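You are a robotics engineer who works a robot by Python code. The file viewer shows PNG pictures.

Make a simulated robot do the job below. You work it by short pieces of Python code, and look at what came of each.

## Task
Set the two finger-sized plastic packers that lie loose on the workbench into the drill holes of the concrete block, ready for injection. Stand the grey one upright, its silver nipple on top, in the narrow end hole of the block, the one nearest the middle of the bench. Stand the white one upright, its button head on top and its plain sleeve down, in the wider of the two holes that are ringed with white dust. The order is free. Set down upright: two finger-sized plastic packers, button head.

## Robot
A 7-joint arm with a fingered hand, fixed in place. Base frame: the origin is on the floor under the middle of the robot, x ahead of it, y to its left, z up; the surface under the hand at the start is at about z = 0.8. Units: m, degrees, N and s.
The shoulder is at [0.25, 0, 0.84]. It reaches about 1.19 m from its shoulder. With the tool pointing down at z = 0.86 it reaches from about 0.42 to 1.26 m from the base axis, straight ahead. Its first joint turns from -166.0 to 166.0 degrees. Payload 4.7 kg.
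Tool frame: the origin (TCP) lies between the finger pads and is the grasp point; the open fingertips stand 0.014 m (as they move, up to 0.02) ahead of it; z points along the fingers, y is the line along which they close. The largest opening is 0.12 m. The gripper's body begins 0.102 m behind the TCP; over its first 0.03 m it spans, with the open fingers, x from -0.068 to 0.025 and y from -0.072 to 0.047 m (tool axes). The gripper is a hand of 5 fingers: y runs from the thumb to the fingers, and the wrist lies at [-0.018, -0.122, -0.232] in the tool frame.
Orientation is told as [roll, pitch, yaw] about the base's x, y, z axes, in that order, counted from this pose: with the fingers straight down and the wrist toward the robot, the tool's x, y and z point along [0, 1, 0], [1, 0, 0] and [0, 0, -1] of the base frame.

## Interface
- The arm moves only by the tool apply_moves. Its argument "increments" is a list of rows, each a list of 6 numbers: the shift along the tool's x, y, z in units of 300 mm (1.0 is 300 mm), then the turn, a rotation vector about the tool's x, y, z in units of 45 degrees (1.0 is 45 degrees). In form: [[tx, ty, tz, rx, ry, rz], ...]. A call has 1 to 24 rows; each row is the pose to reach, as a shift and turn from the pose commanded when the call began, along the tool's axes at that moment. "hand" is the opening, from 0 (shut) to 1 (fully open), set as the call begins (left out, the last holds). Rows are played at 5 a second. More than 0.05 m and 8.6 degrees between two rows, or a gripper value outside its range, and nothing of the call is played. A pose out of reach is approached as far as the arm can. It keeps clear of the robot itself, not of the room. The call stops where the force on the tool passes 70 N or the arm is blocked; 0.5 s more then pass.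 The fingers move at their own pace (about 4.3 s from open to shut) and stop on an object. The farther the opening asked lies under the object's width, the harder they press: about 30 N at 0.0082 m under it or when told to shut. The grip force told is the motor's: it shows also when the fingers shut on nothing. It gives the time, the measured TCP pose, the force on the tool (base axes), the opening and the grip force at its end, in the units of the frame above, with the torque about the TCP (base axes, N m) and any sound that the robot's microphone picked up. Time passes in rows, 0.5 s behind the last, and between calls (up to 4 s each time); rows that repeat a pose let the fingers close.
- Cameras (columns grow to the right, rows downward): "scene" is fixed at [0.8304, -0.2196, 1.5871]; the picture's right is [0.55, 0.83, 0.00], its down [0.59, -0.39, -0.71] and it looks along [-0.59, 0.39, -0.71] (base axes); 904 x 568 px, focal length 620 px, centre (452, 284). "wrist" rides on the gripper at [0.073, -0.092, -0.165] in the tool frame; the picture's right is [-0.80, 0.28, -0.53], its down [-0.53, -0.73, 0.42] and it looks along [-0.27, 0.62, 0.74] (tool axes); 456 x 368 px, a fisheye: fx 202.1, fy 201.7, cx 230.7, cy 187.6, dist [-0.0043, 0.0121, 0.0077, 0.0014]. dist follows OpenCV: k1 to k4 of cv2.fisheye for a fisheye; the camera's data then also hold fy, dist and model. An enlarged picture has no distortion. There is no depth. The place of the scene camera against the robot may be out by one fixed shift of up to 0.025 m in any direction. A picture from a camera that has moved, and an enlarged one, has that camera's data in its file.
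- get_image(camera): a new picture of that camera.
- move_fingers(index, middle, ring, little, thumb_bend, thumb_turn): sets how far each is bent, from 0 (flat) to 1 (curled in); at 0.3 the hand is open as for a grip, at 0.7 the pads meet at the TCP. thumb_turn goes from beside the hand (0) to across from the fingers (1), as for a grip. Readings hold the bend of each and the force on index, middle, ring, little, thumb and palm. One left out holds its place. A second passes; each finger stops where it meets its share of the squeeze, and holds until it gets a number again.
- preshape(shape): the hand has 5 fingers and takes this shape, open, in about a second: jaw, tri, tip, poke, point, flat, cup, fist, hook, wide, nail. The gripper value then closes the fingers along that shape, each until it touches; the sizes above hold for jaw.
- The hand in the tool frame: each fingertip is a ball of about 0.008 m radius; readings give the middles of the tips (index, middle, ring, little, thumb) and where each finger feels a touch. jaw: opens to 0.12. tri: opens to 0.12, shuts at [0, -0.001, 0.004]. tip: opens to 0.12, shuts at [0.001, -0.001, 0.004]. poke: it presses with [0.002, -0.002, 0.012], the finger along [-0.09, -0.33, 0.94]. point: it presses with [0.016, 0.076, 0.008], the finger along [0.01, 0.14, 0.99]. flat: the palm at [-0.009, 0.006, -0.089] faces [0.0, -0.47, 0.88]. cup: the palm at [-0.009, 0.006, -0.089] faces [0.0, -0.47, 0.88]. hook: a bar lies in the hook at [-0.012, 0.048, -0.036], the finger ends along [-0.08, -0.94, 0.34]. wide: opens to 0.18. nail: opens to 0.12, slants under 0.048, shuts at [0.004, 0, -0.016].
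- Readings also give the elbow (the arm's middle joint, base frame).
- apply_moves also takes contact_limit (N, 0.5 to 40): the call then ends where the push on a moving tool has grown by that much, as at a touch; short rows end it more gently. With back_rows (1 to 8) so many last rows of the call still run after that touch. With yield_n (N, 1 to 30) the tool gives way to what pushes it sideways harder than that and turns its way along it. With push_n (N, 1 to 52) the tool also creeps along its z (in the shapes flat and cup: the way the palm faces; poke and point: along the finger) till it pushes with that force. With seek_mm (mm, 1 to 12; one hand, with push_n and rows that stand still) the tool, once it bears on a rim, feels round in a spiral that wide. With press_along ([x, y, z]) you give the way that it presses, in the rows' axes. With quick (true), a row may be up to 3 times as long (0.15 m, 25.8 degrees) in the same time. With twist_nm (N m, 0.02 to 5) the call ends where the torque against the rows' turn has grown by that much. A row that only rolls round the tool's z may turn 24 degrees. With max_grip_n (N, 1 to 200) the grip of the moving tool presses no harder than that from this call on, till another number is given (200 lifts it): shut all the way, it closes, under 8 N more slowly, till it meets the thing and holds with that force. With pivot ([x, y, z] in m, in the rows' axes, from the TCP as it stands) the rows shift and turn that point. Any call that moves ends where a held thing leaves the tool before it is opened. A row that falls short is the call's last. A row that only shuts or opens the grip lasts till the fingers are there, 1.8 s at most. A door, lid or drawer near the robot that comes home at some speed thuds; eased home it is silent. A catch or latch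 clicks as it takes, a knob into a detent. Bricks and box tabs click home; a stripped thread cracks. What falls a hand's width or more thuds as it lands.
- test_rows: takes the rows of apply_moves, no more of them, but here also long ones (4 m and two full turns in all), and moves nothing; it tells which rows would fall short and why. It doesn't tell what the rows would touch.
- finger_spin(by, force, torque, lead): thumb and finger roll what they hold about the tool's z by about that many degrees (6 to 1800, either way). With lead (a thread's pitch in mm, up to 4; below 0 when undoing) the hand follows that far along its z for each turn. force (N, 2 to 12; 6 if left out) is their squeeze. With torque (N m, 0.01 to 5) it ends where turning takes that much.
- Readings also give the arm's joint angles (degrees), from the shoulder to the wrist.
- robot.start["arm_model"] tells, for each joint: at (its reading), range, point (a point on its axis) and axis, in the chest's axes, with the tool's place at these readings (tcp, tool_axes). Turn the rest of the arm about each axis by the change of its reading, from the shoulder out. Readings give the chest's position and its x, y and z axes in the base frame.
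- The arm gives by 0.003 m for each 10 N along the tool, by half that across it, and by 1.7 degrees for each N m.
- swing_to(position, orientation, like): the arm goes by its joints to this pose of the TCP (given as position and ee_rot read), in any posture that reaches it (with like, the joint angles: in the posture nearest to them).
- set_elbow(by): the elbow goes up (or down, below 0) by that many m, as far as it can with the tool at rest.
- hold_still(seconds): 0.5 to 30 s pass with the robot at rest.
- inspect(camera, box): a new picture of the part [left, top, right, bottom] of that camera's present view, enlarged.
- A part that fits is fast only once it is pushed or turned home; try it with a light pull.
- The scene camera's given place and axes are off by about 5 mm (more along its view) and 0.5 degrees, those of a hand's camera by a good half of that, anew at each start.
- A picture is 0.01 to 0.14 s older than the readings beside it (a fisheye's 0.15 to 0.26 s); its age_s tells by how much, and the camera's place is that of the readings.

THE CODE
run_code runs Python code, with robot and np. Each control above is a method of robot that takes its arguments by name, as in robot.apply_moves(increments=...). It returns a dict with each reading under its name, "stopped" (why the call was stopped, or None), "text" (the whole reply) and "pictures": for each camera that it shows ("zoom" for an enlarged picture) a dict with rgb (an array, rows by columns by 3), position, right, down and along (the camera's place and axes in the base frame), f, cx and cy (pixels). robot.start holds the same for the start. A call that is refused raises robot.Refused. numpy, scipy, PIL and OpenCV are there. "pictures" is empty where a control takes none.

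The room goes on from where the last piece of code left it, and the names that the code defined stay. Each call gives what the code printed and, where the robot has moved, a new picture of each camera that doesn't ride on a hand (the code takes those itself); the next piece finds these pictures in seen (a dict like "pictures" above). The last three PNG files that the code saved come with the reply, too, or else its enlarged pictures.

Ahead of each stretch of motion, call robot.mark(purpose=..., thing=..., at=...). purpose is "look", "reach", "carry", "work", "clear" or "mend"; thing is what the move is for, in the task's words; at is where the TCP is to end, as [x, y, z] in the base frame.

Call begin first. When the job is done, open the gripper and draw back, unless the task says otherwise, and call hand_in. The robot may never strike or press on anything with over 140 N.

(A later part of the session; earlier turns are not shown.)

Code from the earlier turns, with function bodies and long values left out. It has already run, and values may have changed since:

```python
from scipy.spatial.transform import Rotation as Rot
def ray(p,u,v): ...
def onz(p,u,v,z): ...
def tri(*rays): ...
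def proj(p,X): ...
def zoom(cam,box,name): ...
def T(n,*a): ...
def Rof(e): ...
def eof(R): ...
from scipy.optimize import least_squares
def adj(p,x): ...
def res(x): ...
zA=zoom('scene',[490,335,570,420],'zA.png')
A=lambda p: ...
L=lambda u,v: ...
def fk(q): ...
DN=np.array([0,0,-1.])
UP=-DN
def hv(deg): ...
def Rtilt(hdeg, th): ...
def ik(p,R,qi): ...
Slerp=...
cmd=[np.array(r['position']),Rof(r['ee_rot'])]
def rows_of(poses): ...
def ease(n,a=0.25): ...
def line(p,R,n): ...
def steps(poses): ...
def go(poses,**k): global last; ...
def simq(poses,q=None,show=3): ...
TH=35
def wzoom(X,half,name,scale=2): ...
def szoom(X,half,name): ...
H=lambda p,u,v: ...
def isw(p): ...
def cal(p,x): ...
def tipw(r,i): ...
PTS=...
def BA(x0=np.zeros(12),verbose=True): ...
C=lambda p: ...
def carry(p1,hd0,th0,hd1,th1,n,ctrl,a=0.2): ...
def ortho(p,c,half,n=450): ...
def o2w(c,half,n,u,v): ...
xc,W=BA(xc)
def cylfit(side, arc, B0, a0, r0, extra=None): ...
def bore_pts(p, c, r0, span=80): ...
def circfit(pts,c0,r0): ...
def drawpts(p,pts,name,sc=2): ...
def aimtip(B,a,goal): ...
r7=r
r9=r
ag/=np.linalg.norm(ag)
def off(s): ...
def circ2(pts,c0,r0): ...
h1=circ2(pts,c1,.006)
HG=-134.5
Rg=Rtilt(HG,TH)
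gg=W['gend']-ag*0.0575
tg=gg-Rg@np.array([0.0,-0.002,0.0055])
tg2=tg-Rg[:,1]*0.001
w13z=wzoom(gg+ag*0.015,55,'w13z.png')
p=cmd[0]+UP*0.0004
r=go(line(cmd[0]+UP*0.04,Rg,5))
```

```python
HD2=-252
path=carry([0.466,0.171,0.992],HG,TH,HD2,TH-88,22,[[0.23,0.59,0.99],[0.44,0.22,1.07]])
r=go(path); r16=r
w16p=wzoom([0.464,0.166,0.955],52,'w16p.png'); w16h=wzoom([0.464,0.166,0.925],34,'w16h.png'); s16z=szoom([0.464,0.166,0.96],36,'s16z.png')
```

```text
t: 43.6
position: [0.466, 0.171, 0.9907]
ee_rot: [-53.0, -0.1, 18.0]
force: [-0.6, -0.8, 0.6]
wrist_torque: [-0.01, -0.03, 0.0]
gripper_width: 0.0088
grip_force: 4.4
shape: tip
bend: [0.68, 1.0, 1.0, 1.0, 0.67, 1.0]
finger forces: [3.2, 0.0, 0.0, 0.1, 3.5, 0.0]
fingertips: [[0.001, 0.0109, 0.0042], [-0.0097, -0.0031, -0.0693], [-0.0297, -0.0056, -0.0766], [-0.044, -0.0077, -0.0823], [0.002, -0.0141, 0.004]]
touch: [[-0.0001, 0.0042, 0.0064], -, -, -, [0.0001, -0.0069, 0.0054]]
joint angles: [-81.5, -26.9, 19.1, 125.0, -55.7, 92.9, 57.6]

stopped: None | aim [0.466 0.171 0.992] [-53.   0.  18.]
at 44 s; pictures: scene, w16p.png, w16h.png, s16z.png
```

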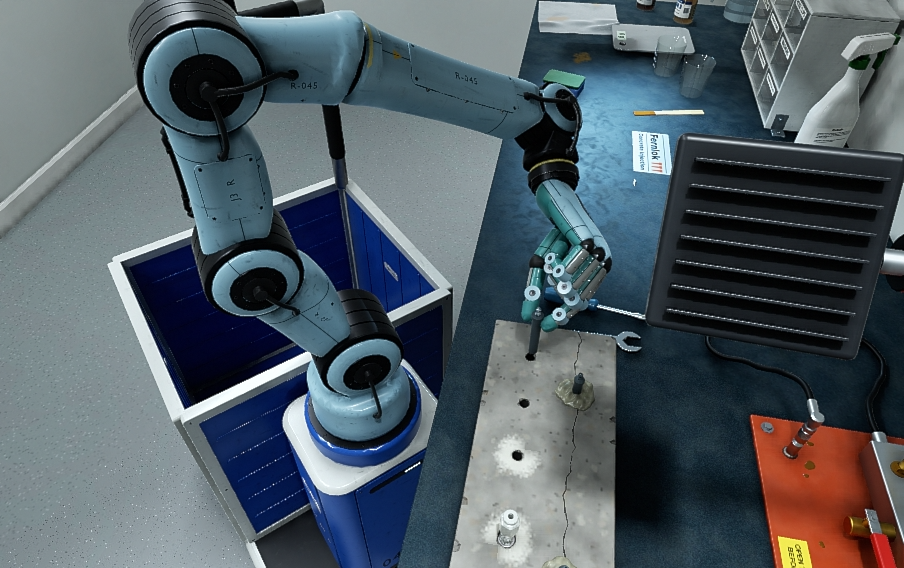

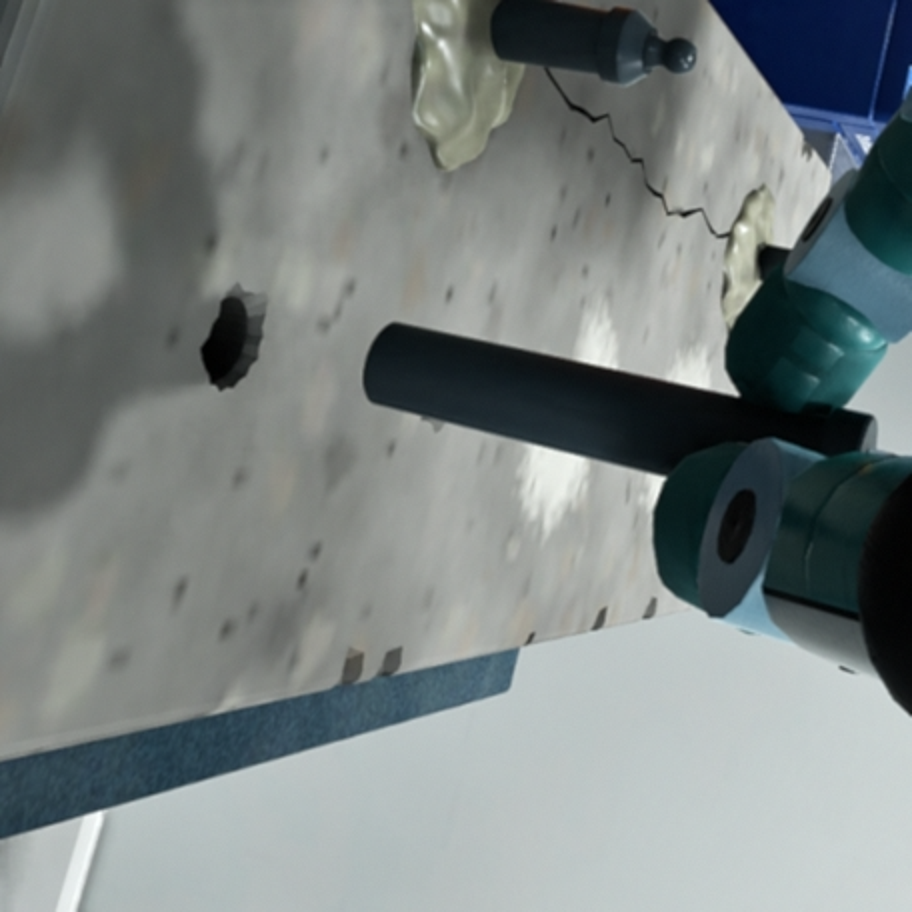

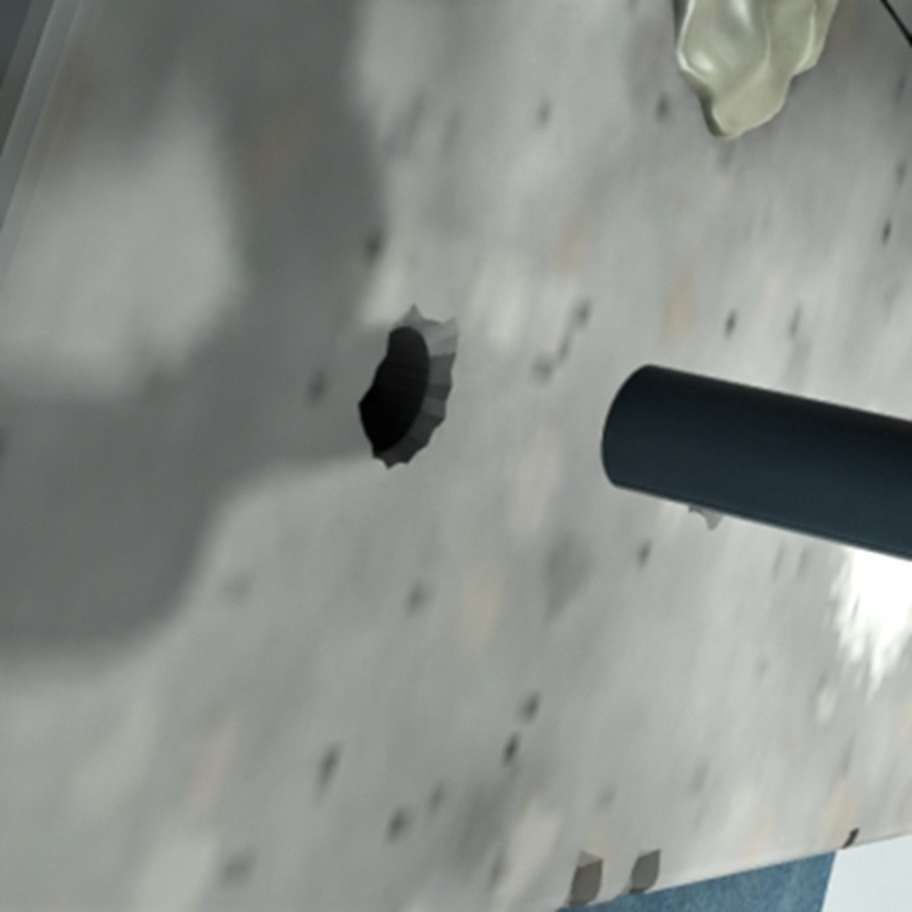

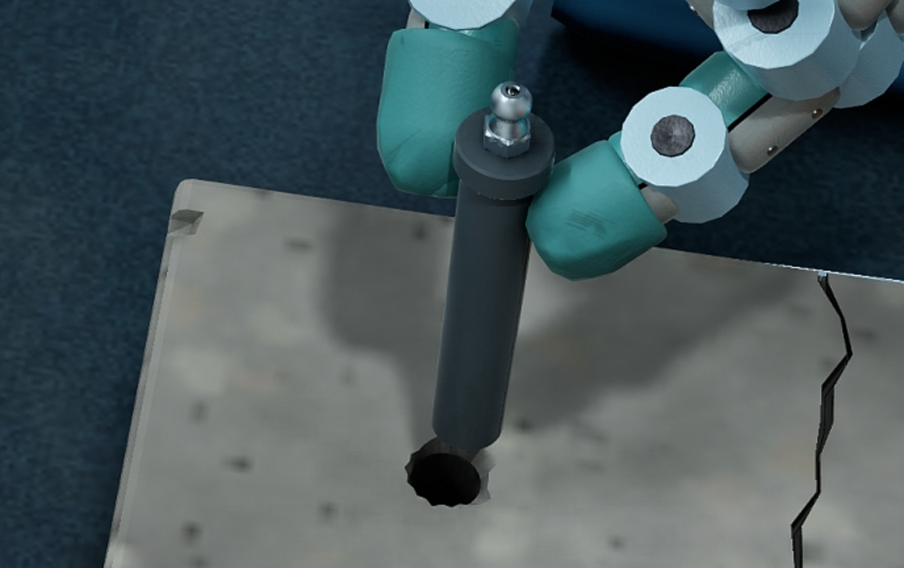

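```python
for i,(a_,b_) in enumerate([((353,179),(416,597)),((257,279),(511,749)),((279,139),(329,766)),((520,105),(374,246)),((456,89),(317,387)),((598,206),(544,113)),((504,434),(731,322))]):
    PTS['c%d'%i]=[(zA,*a_),H(w16h,*b_)]; T('c',(C(zA),*a_),H(C(w16h),*b_))
c1=np.array([h1[0],h1[1],0.9087])
pts=bore_pts(zA,c1,.0065,100)[:10]+bore_pts(w16h,c1,.0065,75)+bore_pts(s16z,c1,.0065,100)[:4]
h1f=circfit(pts,c1,.0065); drawpts(w16h,pts,'d1.png'); drawpts(zA,pts,'d2.png',1)
side=[H(w16h,665,366),H(w16h,622,487),H(w16p,720,392),H(w16p,662,475),(s16z,433,420),(s16z,502,428),(s16z,455,215),(s16z,529,250)]
arc=[H(w16h,602,445),H(w16h,609,408),H(w16h,628,377),H(w16h,606,474),(s16z,440,440),(s16z,492,445),(s16z,468,451)]
B,a,rr=cylfit(side,arc,[.465,.167,.93],UP,.0062,[(s16z,511,91)]); print(B,a,rr)
top=T('collar top',(C(s16z),504,143),H(C(w16p),862,470)); print((top-B)/np.linalg.norm(top-B),np.linalg.norm(top-B))
print(np.array(r['position'])+Rof(r['ee_rot'])@np.array([0,-0.0013,0.006]))
```

```text
c [0.4589 0.1439 0.9111] [0.0006 0.0006]
c [0.4679 0.113  0.9114] [0.0007 0.0007]
c [0.4427 0.1377 0.9113] [0.0007 0.0007]
c [0.4631 0.1836 0.9113] [0.0007 0.0007]
c [0.4525 0.1756 0.9111] [0.0007 0.0007]
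c [0.4916 0.1803 0.9112] [0.0005 0.0005]
c [0.523  0.1301 0.9115] [0.0006 0.0006]
[0.4636 0.1653 0.9084 0.0071] 0.3
[-0.92  0.71 -0.39  0.8  -1.09  0.5  -0.24  0.54  0.15  0.06 -0.34  0.21 -0.35  0.4   0.04 -0.23]
[0.469  0.1635 0.9318] [ 0.0007 -0.0137  0.9999] 0.006034463991292759
collar top [0.4685 0.1632 1.0015] [0.0002 0.0002]
[-0.0068 -0.0044  1.    ] 0.0697371355547306
[0.4663 0.166  0.9871]
at 44 s; pictures: d1.png, d2.png
```

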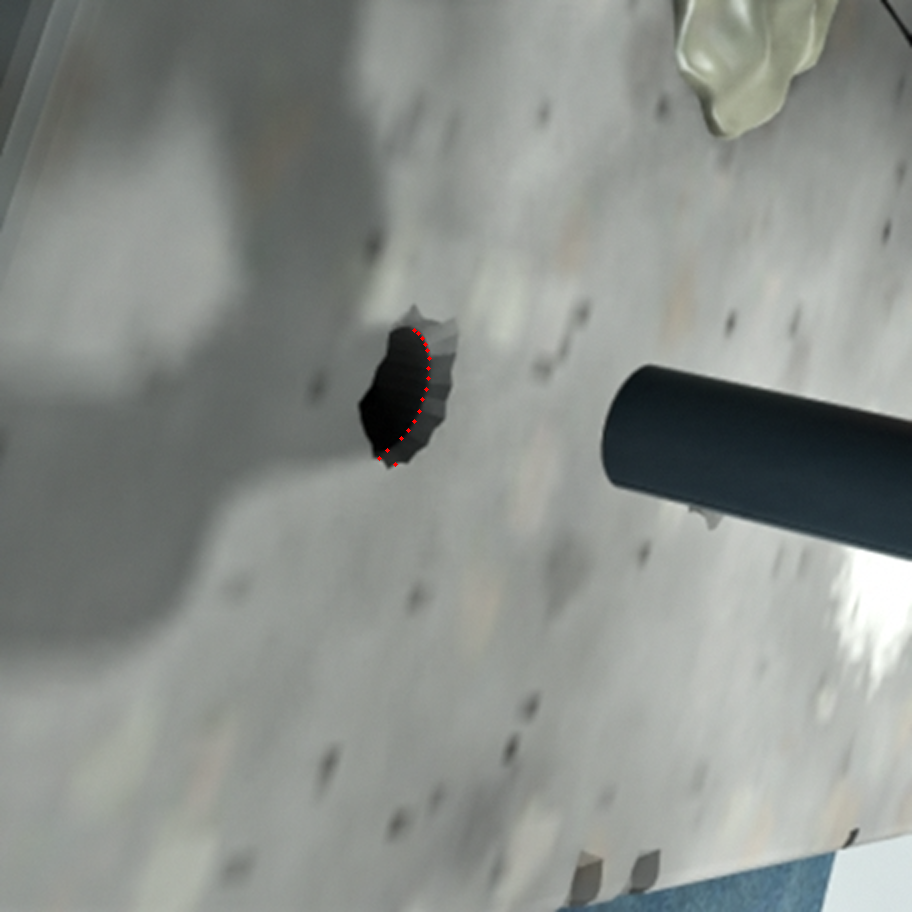

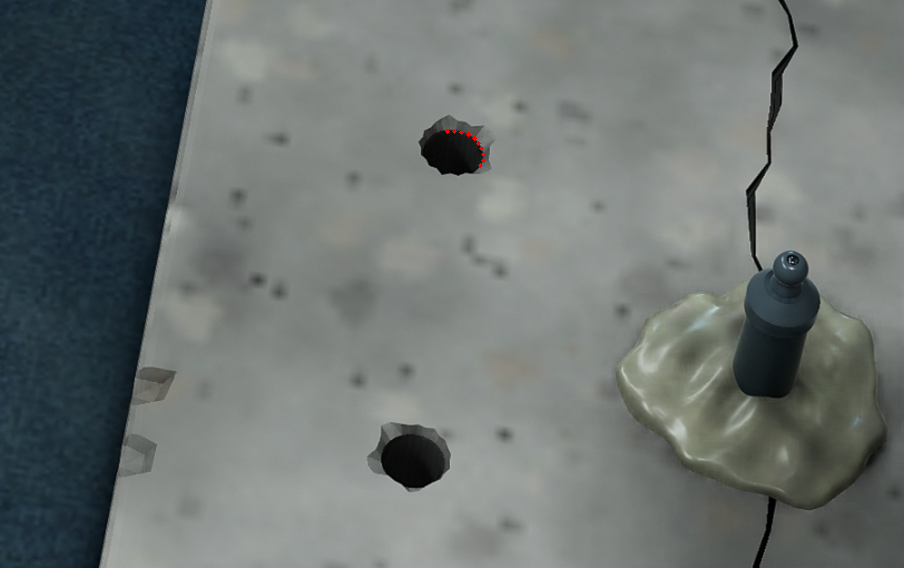

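```python
hc=np.array([0.4639,0.1654,0.9085])
p,R=aimtip(B,[-0.005,-0.006,1],[hc[0],hc[1],0.9145])
r=go(line(p,R,4)); r17=r
w17p=wzoom([0.464,0.166,0.945],48,'w17p.png'); w17h=wzoom([0.464,0.166,0.92],30,'w17h.png'); s17z=szoom([0.464,0.166,0.95],32,'s17z.png')
```

```text
t: 45.0
position: [0.4625, 0.1722, 0.9751]
ee_rot: [-53.5, 0.2, 18.1]
force: [0.0, 0.7, -0.4]
wrist_torque: [0.01, 0.02, 0.04]
gripper_width: 0.0088
grip_force: 4.4
shape: tip
bend: [0.68, 1.0, 1.0, 1.0, 0.67, 1.0]
finger forces: [3.1, 0.0, 0.0, 0.0, 3.4, 0.0]
fingertips: [[0.0023, 0.0114, 0.0038], [-0.0102, -0.0026, -0.0681], [-0.0299, -0.0059, -0.0764], [-0.0442, -0.0073, -0.0823], [0.002, -0.0141, 0.004]]
touch: [[-0.0001, 0.0051, 0.0065], -, -, -, [0.0, -0.0075, 0.0063]]
joint angles: [-82.3, -26.3, 20.3, 125.8, -55.1, 92.2, 59.7]

stopped: None | aim [0.4612 0.1732 0.9747] [-53.2384   0.3787  17.9992]
at 45 s; pictures: scene, w17p.png, w17h.png, s17z.png
```

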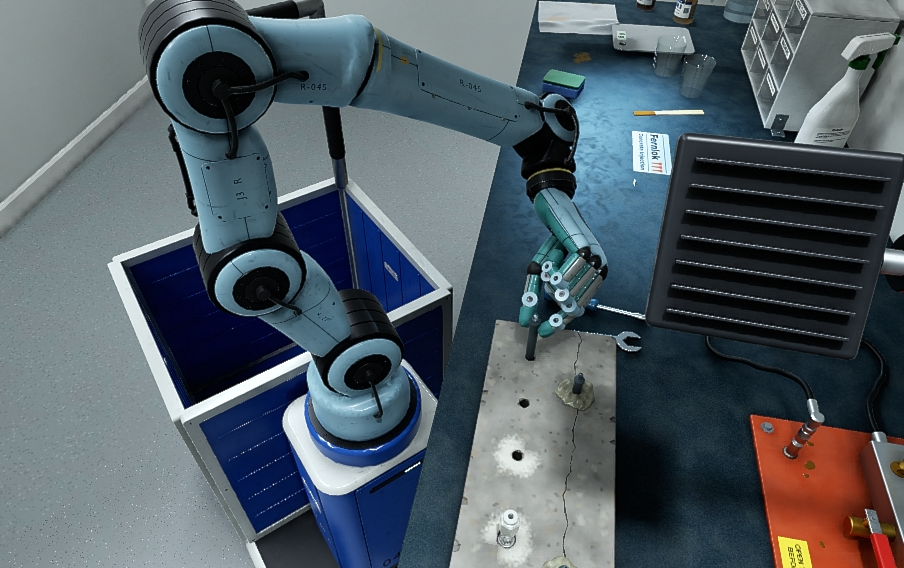

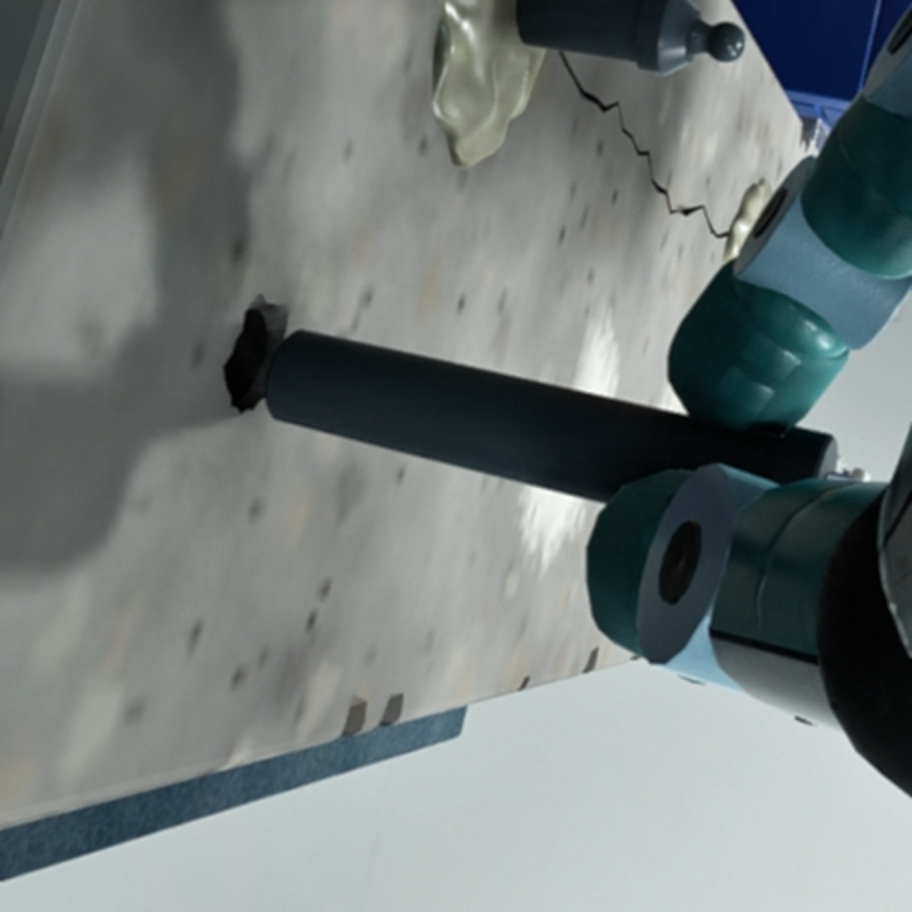

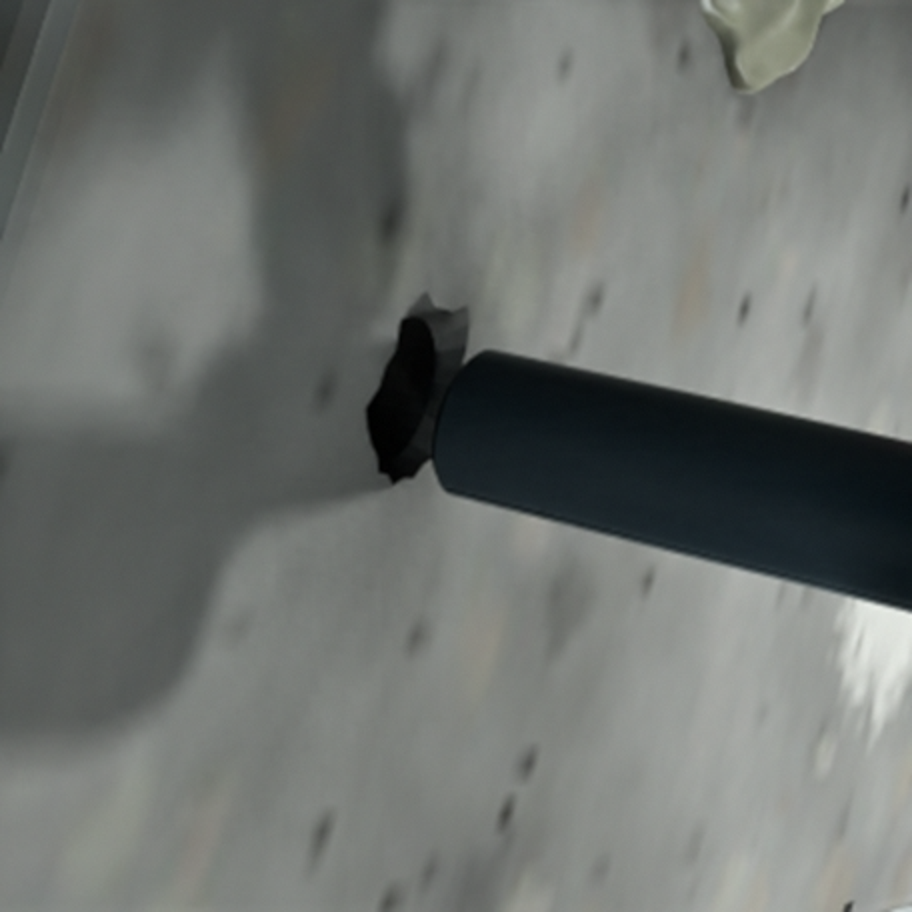

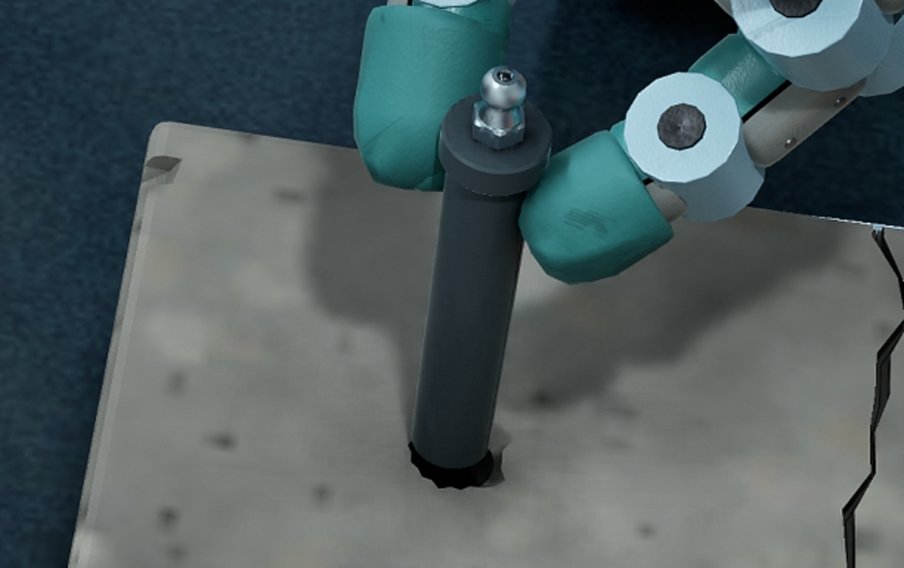

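```python
feat=[((353,179),(416,637)),((257,279),(506,814)),((279,139),(322,834)),((520,105),(391,220)),((456,89),(325,390)),((598,206),(565,66)),((504,434),(744,309))]
def shifted(p,d): q=dict(p); q['position']=p['position']+d; return q
def reg(p,feat):
    def f(d):
        return np.concatenate([proj(C(shifted(p,d)),onz(C(zA),*a_,0.9112))-np.array(H(p,*b_)[1:]) for a_,b_ in feat]+[d*1000])
    s=least_squares(f,np.zeros(3),x_scale=.001); print(s.x,np.round(s.fun,1)); return s.x
d=reg(w17h,feat); wh=shifted(w17h,d); wp=shifted(w17p,d)
side=[H(wh,500,352),H(wh,455,493),H(wp,670,410),H(wp,598,500),(s17z,413,435),(s17z,489,443),(s17z,441,215),(s17z,520,255)]
arc=[H(wh,432,448),H(wh,440,405),H(wh,460,369),H(wh,437,479),(s17z,422,458),(s17z,480,460),(s17z,452,469)]
B,a,rr=cylfit(side,arc,[.465,.165,.916],UP,.0062,[(s17z,504,76)]); print(B,a,rr)
top=T('collar top',(C(s17z),496,134),H(C(wp),822,494)); print((top-B)/np.linalg.norm(top-B),np.linalg.norm(top-B))
d16=reg(w16h,[((353,179),(416,597)),((257,279),(511,749)),((279,139),(329,766)),((520,105),(374,246)),((456,89),(317,387)),((598,206),(544,113)),((504,434),(731,322))])
pts=bore_pts(zA,c1,.0065,100)[:10]+bore_pts(shifted(w16h,d16),c1,.0065,75)[3:]+bore_pts(wh,c1,.0065,75)[4:]
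h1f=circfit(pts,c1,.0065)
```

```text
[0.0014 0.0006 0.0014] [ 1.3 -0.4  0.2 -0.4  0.1  0.6 -2.2  0.7  0.9 -0.4 -0.4 -0.1  0.5 -0.3  1.4  0.6  1.4]
[-0.14 -0.07  0.14  0.08 -0.28 -0.09  0.2   0.19  0.02 -0.03 -0.05  0.09  0.03 -0.14  0.05  0.02]
[0.465  0.1643 0.9159] [-0.0981  0.0966  0.9905] 0.0058984807515629
collar top [0.4647 0.1649 0.9855] [0.0003 0.0003]
[-0.0047  0.0092  0.9999] 0.0696500619389166
[ 0.0014  0.0004 -0.0004] [ 0.8  0.3 -0.8 -0.  -0.2  0.1 -0.3 -0.7  1.3 -0.2 -0.2  0.5 -1.   0.   1.4  0.4 -0.4]
[0.4642 0.1658 0.9089 0.0064] 0.4
at 45 s; pictures: none, as the robot has not moved
```

```python
p=cmd[0]+np.array([-0.0006,0.0012,-0.003])
path=line(p,R,2)+[(p+DN*d_,R) for d_ in (0.002,0.004,0.007,0.011,0.016)]
r=go(path,contact_limit=3); r18=r
w18p=wzoom([0.464,0.166,0.94],48,'w18p.png'); s18z=szoom([0.464,0.166,0.945],32,'s18z.png')
```

```text
t: 46.5
position: [0.4605, 0.1744, 0.9688]
ee_rot: [-53.5, 0.3, 18.1]
force: [-0.3, -0.1, -0.6]
wrist_torque: [-0.01, 0.0, 0.0]
gripper_width: 0.0064
grip_force: 6.4
shape: tip
bend: [0.71, 1.0, 1.0, 1.0, 0.68, 1.0]
finger forces: [0.1, 0.0, 0.0, 0.1, 0.0, 0.0]
fingertips: [[0.0019, 0.0052, 0.0026], [-0.0097, -0.0022, -0.069], [-0.0301, -0.0057, -0.0771], [-0.044, -0.0068, -0.0825], [0.0003, -0.0075, 0.0024]]
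joint angles: [-82.5, -24.0, 17.4, 127.7, -54.9, 91.6, 60.9]

stopped: stopped in row 5: the force on the tool changed by as much as was asked; the commanded pose now lies on the row's line, as far along as the tool got | aim [0.4606 0.1744 0.9557] [-53.2384   0.3787  17.9992]
at 47 s; pictures: scene, w18p.png, s18z.png
```

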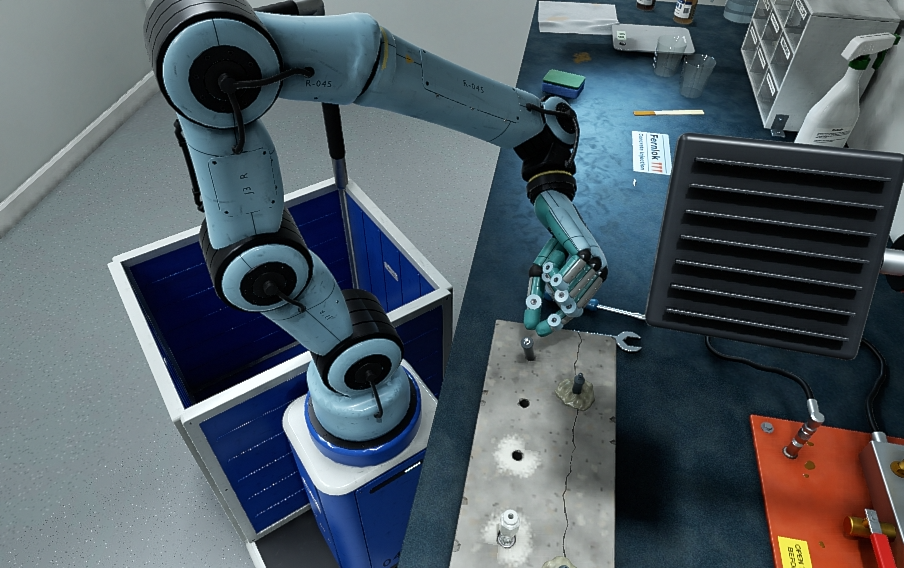

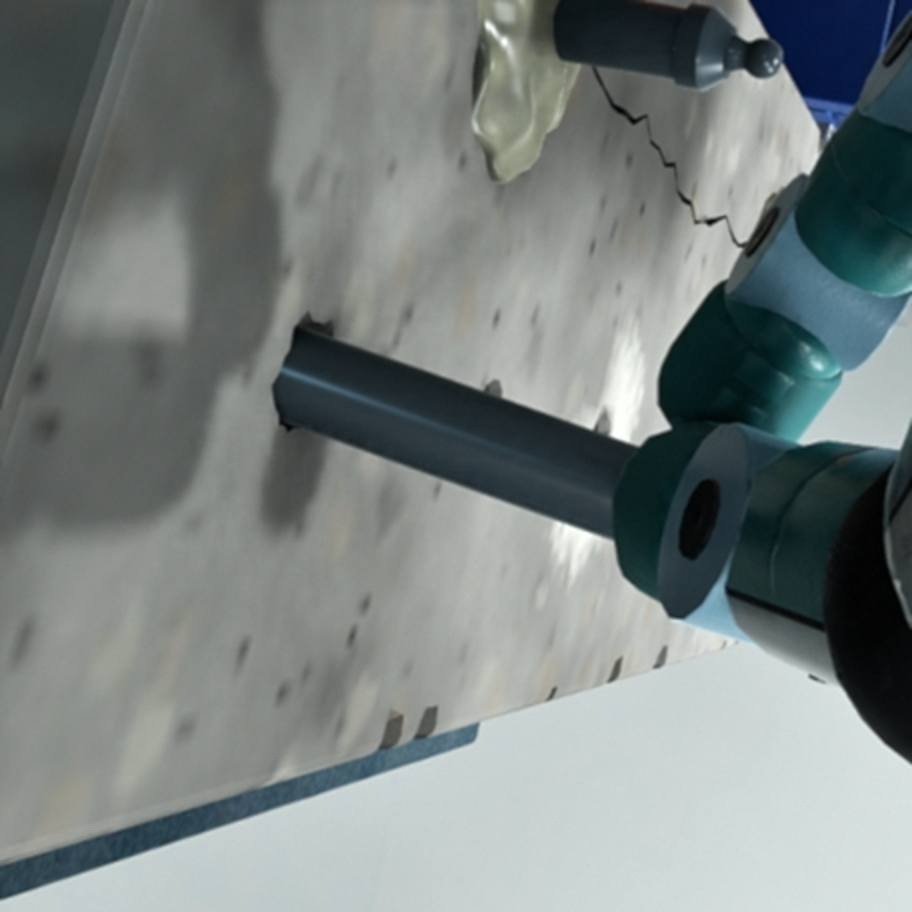

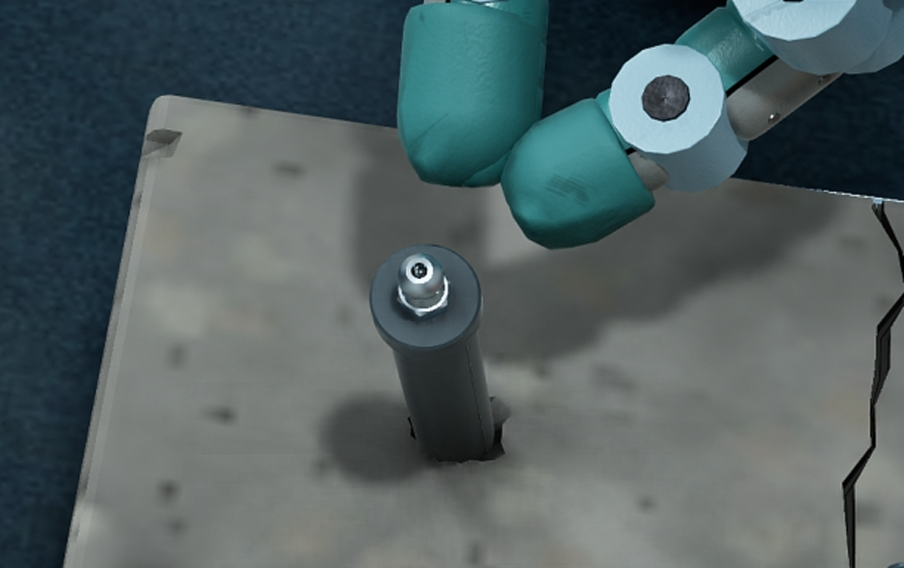

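```python
cmd[:]=[np.array([p[0],p[1],r['position'][2]]),R]
w19p=wzoom([0.464,0.166,0.94],48,'w19p.png'); s19z=szoom([0.464,0.166,0.945],32,'s19z.png')
print(np.abs(s19z['rgb'].astype(float)-s18z['rgb']).mean())
```

```text
0.8001747579874527
at 47 s; pictures: w19p.png, s19z.png
```

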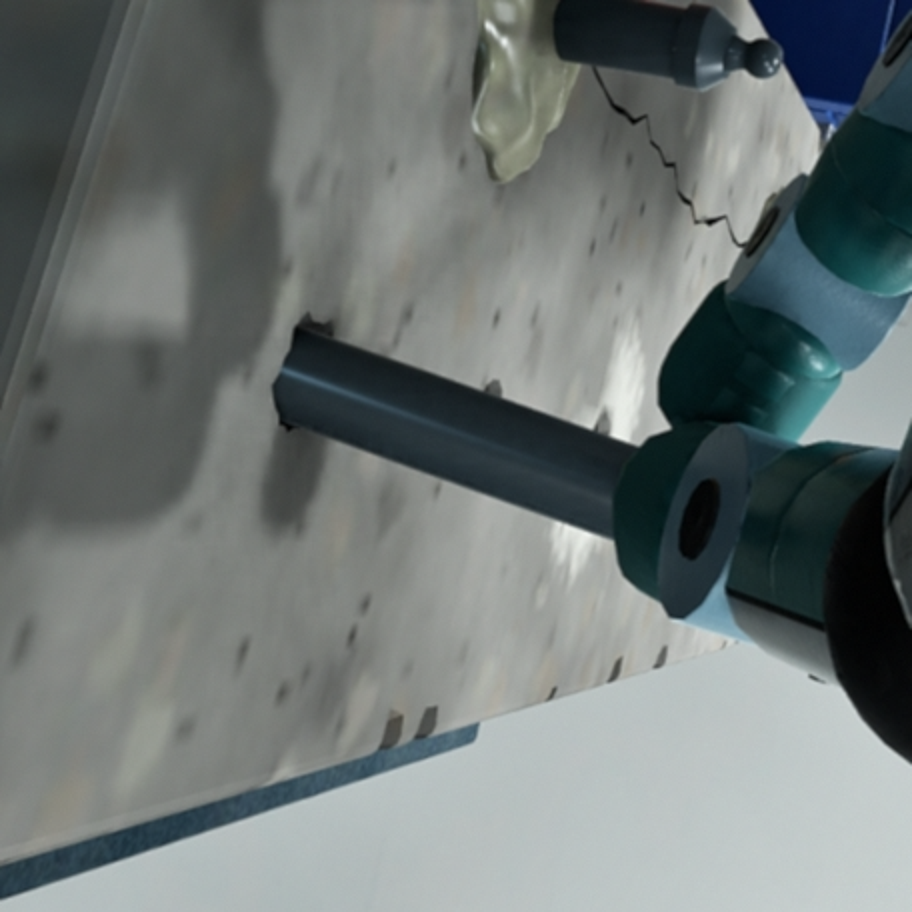

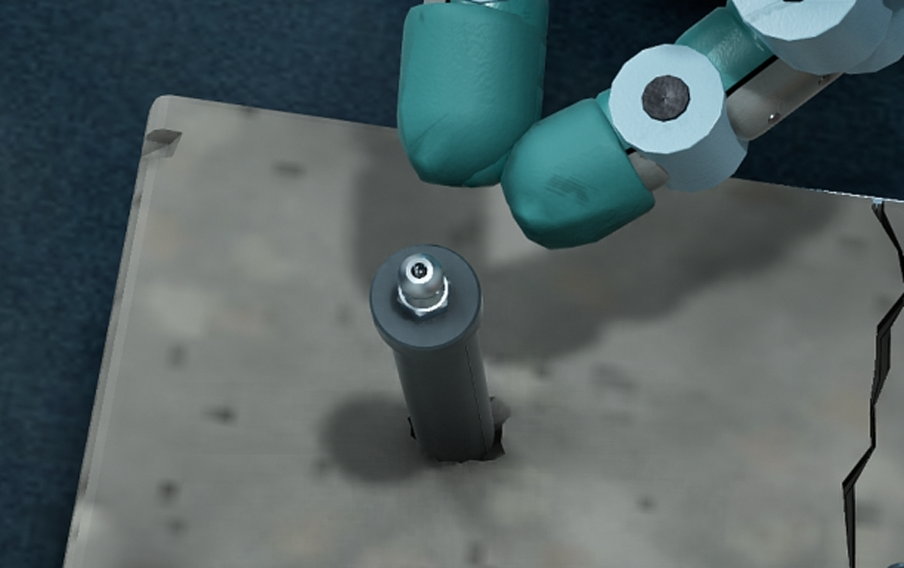

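```python
feat=[((257,279),(352,635)),((279,291),(365,604)),((279,139),(243,652)),((504,434),(497,318)),((238,196),(282,692))]
d=reg(w19p,feat); wp=shifted(w19p,d)
def plane(p,a_,b_):
    o,d1=ray(C(p),*a_);_,d2=ray(C(p),*b_); n=np.cross(d1,d2); return o,n/np.linalg.norm(n)
o1,n1=plane(s19z,(419,270),(455,440))
o2,n2=plane(wp,H(wp,322,383)[1:],H(wp,618,489)[1:])
ax=np.cross(n1,n2);ax/=np.linalg.norm(ax);ax*=np.sign(ax[2]); print(ax,np.degrees(np.arccos(ax[2])),np.degrees(np.arctan2(ax[1],ax[0])),np.degrees(np.arccos(abs(n1@n2))))
for z in (0.905,0.908,0.965): print(np.linalg.solve([n1,n2,UP],[n1@o1,n2@o2,z]))
o,dd=ray(C(s19z),426,291)
for zb in (0.904,0.906,0.908):
    Bc=np.array([0.4642,0.1658,zb]); ts=np.linspace(.6,.9,3000); P=o+ts[:,None]*dd; k=np.argmin(np.abs(np.linalg.norm(P-Bc,axis=1)-0.0697)+(P[:,2]<.92)); a_=(P[k]-Bc)/0.0697
    print(P[k],a_,np.degrees(np.arccos(a_[2])),np.degrees(np.arctan2(a_[1],a_[0])),(P[k]-o2)@n2)
# where the packer's axis sat in the tool frame in both grips
for rr_,X in ((r17,np.array([0.4648,0.1648,0.9715])),(r7,np.array([0.6400,-0.0076,0.996])),(r9,np.array([0.6407,-0.009,0.945]))):
    print(Rof(rr_['ee_rot']).T@(X-np.array(rr_['position'])))
```

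```text
[ 0.0023  0.0013 -0.0001] [-0.2  0.2  0.2 -0.4  0.1 -0.2 -0.5  0.3  0.4 -0.4  2.3  1.3 -0.1]
[ 0.185  -0.3425  0.9212] 22.90516749625153 -61.6271011657258 19.402693761249928
[0.4643 0.1674 0.905 ]
[0.4649 0.1663 0.908 ]
[0.4764 0.1451 0.965 ]
[0.4757 0.1448 0.9695] [ 0.1652 -0.3018  0.9392] 20.087620834922344 -61.300003224400974 0.0002821285205769653
[0.4766 0.1439 0.971 ] [ 0.1782 -0.3148  0.9325] 21.16893127766723 -60.48908822121713 6.842509208205465e-05
[0.4775 0.1429 0.9725] [ 0.1912 -0.3278  0.9259] 22.19993235755995 -59.75392163271513 -0.00014527833641289557
[-0.0017 -0.0001  0.0084]
[-0.0004 -0.0003  0.0052]
[-0.0008 -0.      0.006 ]
at 47 s; pictures: none, as the robot has not moved
```

```python
al=np.array([0.182,-0.32,0.93]);al/=np.linalg.norm(al)
G=np.array([0.4768,0.1437,0.9713])-0.0135*al
rv=np.cross(UP,al); rv=rv/np.linalg.norm(rv)*np.arccos(al[2])
Rup=Rtilt(HD2,-53); Rl=Rot.from_rotvec(rv).as_matrix()@Rup
pl=G-Rl@np.array([0.001,0,0.0036])
robot.mark(purpose='mend',thing='grey packer',at=list(map(float,pl)))
sl=Slerp([0,1],Rot.from_matrix([cmd[1],Rl]))
fr=[.05,.15,.3,.45,.6,.75,.88,.96,1,1]; ft=[0,0,.03,.08,.18,.35,.58,.8,.95,1]
path=[(cmd[0]+(pl-cmd[0])*t_,sl(s_).as_matrix()) for s_,t_ in zip(fr,ft)]
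r=go(path,hand=0.25); r20=r
w20p=wzoom([0.47,0.156,0.945],48,'w20p.png'); s20z=szoom([0.464,0.166,0.945],32,'s20z.png')
print(G,(tipw(r,0)+tipw(r,4))/2,Rof(r['ee_rot']).T@(G-np.array(r['position'])))
```

```text
t: 49.0
position: [0.4743, 0.1493, 0.9635]
ee_rot: [-31.8, 4.1, 18.7]
force: [0.5, -0.6, -0.6]
wrist_torque: [0.05, 0.0, -0.02]
gripper_width: 0.0299
grip_force: 0.0
shape: tip
bend: [0.59, 0.93, 0.95, 0.96, 0.6, 1.0]
finger forces: [0.1, 0.0, 0.0, 0.0, 0.0, 0.0]
fingertips: [[0.0, 0.0235, 0.0055], [-0.0091, -0.0049, -0.0575], [-0.0302, -0.0079, -0.0659], [-0.0421, -0.0101, -0.0731], [-0.0006, -0.0248, 0.0029]]
joint angles: [-68.0, -34.8, 13.7, 130.6, -46.3, 73.8, 52.3]

stopped: None | aim [0.4743 0.1491 0.9623] [-31.8077   4.2547  18.7963]
[0.4743 0.148  0.9587] [0.4742 0.1467 0.9601] [ 0.0015 -0.      0.0047]
at 49 s; pictures: scene, w20p.png, s20z.png
```

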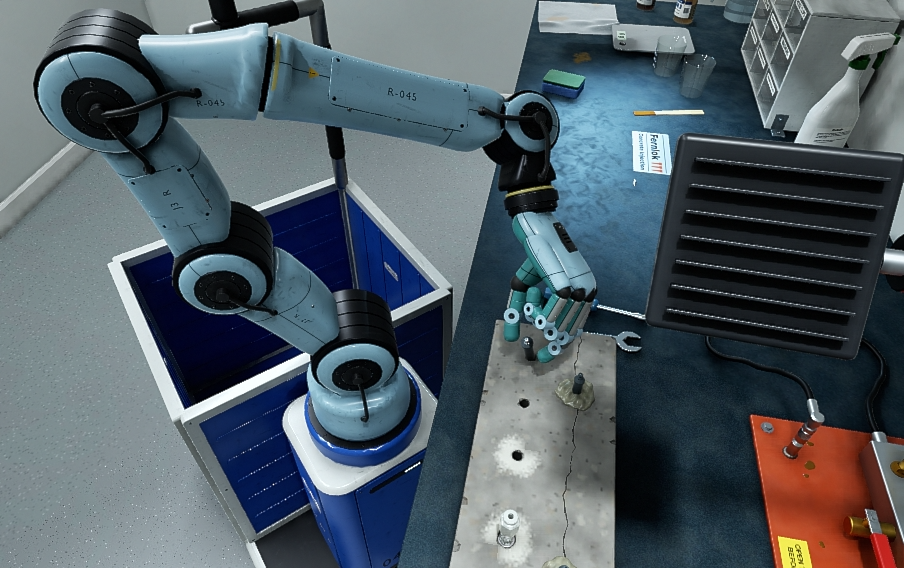

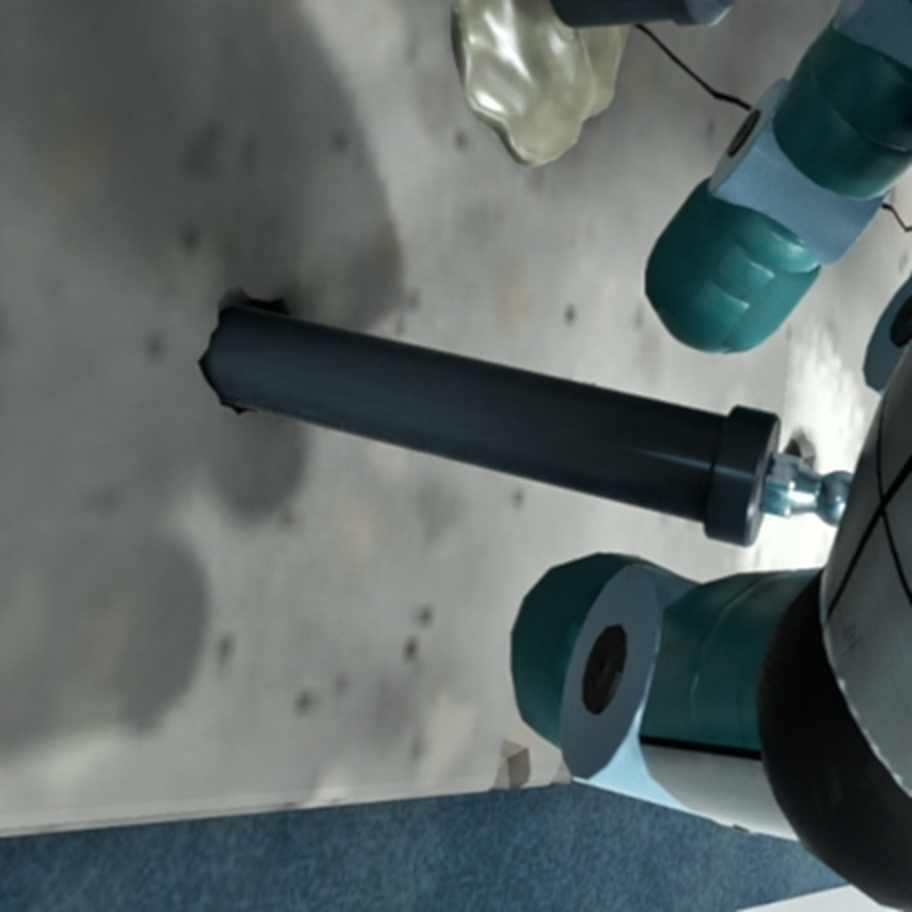

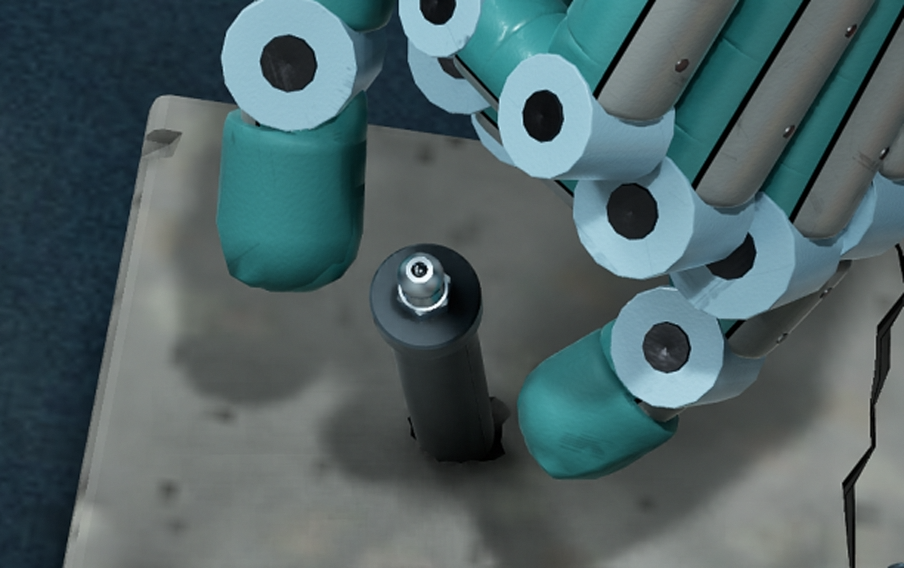

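```python
ct=T('collar top',(C(s20z),426,291),H(C(w20p),763,482))
Gt=Rof(r['ee_rot']).T@(ct-0.0135*al-np.array(r['position'])); print(Gt)
if np.linalg.norm(Gt-np.array([0.001,0,0.0036]))<0.003:
    r=go([(cmd[0]-al*0.0007,Rl)]*3,hand=0.0,max_grip_n=7.5); r21=r
    w21p=wzoom([0.47,0.156,0.945],48,'w21p.png'); s21z=szoom([0.464,0.166,0.945],32,'s21z.png')
```

```text
collar top [0.4767 0.1428 0.9719] [0.0007 0.0007]
[ 0.0005 -0.0005  0.0047]
t: 51.0
position: [0.4743, 0.1498, 0.9633]
ee_rot: [-31.8, 3.9, 18.7]
force: [0.6, -0.1, 1.3]
mean force: [0.43, -0.05, 0.17]
wrist_torque: [-0.02, -0.01, -0.03]
gripper_width: 0.0073
grip_force: 7.1
shape: tip
bend: [0.68, 1.0, 1.0, 1.0, 0.66, 1.0]
finger forces: [7.1, 0.0, 0.1, 0.0, 6.7, 0.0]
fingertips: [[0.0013, 0.01, 0.0054], [-0.0096, -0.003, -0.068], [-0.0295, -0.0069, -0.0759], [-0.0426, -0.0081, -0.0815], [-0.0004, -0.0165, 0.003]]
touch: [[0.0019, 0.0034, 0.0049], -, -, -, [0.0001, -0.0087, 0.0035]]
joint angles: [-68.1, -34.8, 13.7, 130.7, -46.4, 73.9, 52.6]

stopped: None | aim [0.4741 0.1493 0.9617] [-31.8077   4.2547  18.7963]
at 51 s; pictures: scene, w21p.png, s21z.png
```

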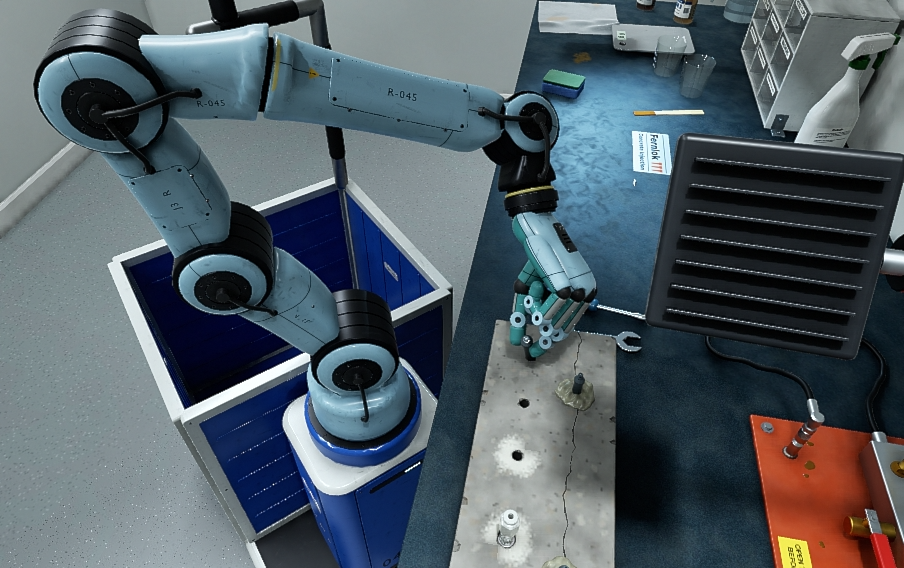

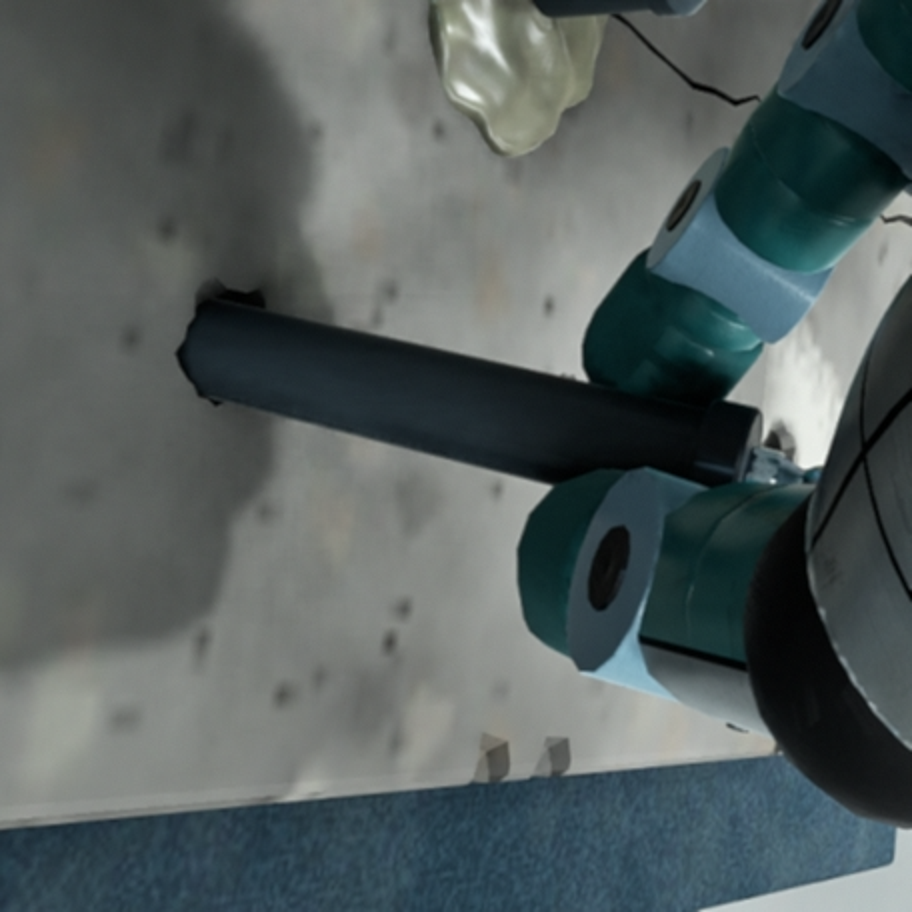

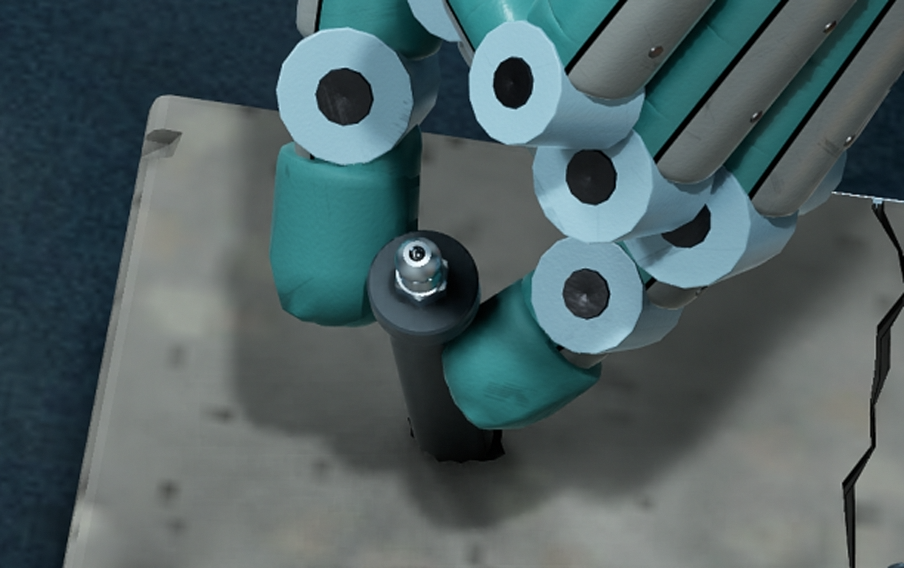

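```python
o,dd=ray(C(s21z),424,277); Bc=np.array([0.4642,0.1658,0.9065]); ts=np.linspace(.6,.9,3000); P=o+ts[:,None]*dd
k=np.argmin(np.abs(np.linalg.norm(P-Bc,axis=1)-0.0697)+(P[:,2]<.92)); a2=(P[k]-Bc)/np.linalg.norm(P[k]-Bc); print(P[k],np.degrees(np.arccos(a2[2])))
rv=np.cross(a2,UP); rv=rv/np.linalg.norm(rv)*np.arccos(a2[2])
path=[]
for s_ in ease(9):
    D=Rot.from_rotvec(rv*s_).as_matrix(); path.append((Bc+D@(cmd[0]+UP*0.001*s_-Bc),D@cmd[1]))
r=go(path,contact_limit=4); r22=r
w22p=wzoom([0.464,0.166,0.94],48,'w22p.png'); s22z=szoom([0.464,0.166,0.945],32,'s22z.png')
print([proj(C(s22z),[0.4642,0.1658,z]) for z in (0.974,0.976,0.978)])
```

```text
[0.4751 0.1446 0.972 ] 19.959149543708424
t: 53.3
position: [0.4639, 0.1673, 0.967]
ee_rot: [-51.5, 0.9, 18.0]
force: [0.7, -0.8, -0.7]
wrist_torque: [0.0, -0.06, -0.01]
gripper_width: 0.0072
grip_force: 7.7
shape: tip
bend: [0.68, 1.0, 1.0, 1.0, 0.66, 1.0]
finger forces: [7.1, 0.0, 0.1, 0.0, 6.6, 0.1]
fingertips: [[0.0013, 0.01, 0.0054], [-0.0105, -0.0021, -0.0689], [-0.0297, -0.0051, -0.0784], [-0.0439, -0.0069, -0.084], [-0.0004, -0.0165, 0.003]]
touch: [[0.0016, 0.0043, 0.0051], -, -, -, [0.0004, -0.0088, 0.0027]]
joint angles: [-80.7, -25.7, 17.5, 128.3, -54.5, 89.6, 60.0]

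stopped: None | aim [0.4649 0.1674 0.9659] [-51.55     1.1589  17.8543]
[array([492.6754, 155.9796]), array([494.0687, 146.8839]), array([495.467 , 137.7552])]
at 53 s; pictures: scene, w22p.png, s22z.png
```

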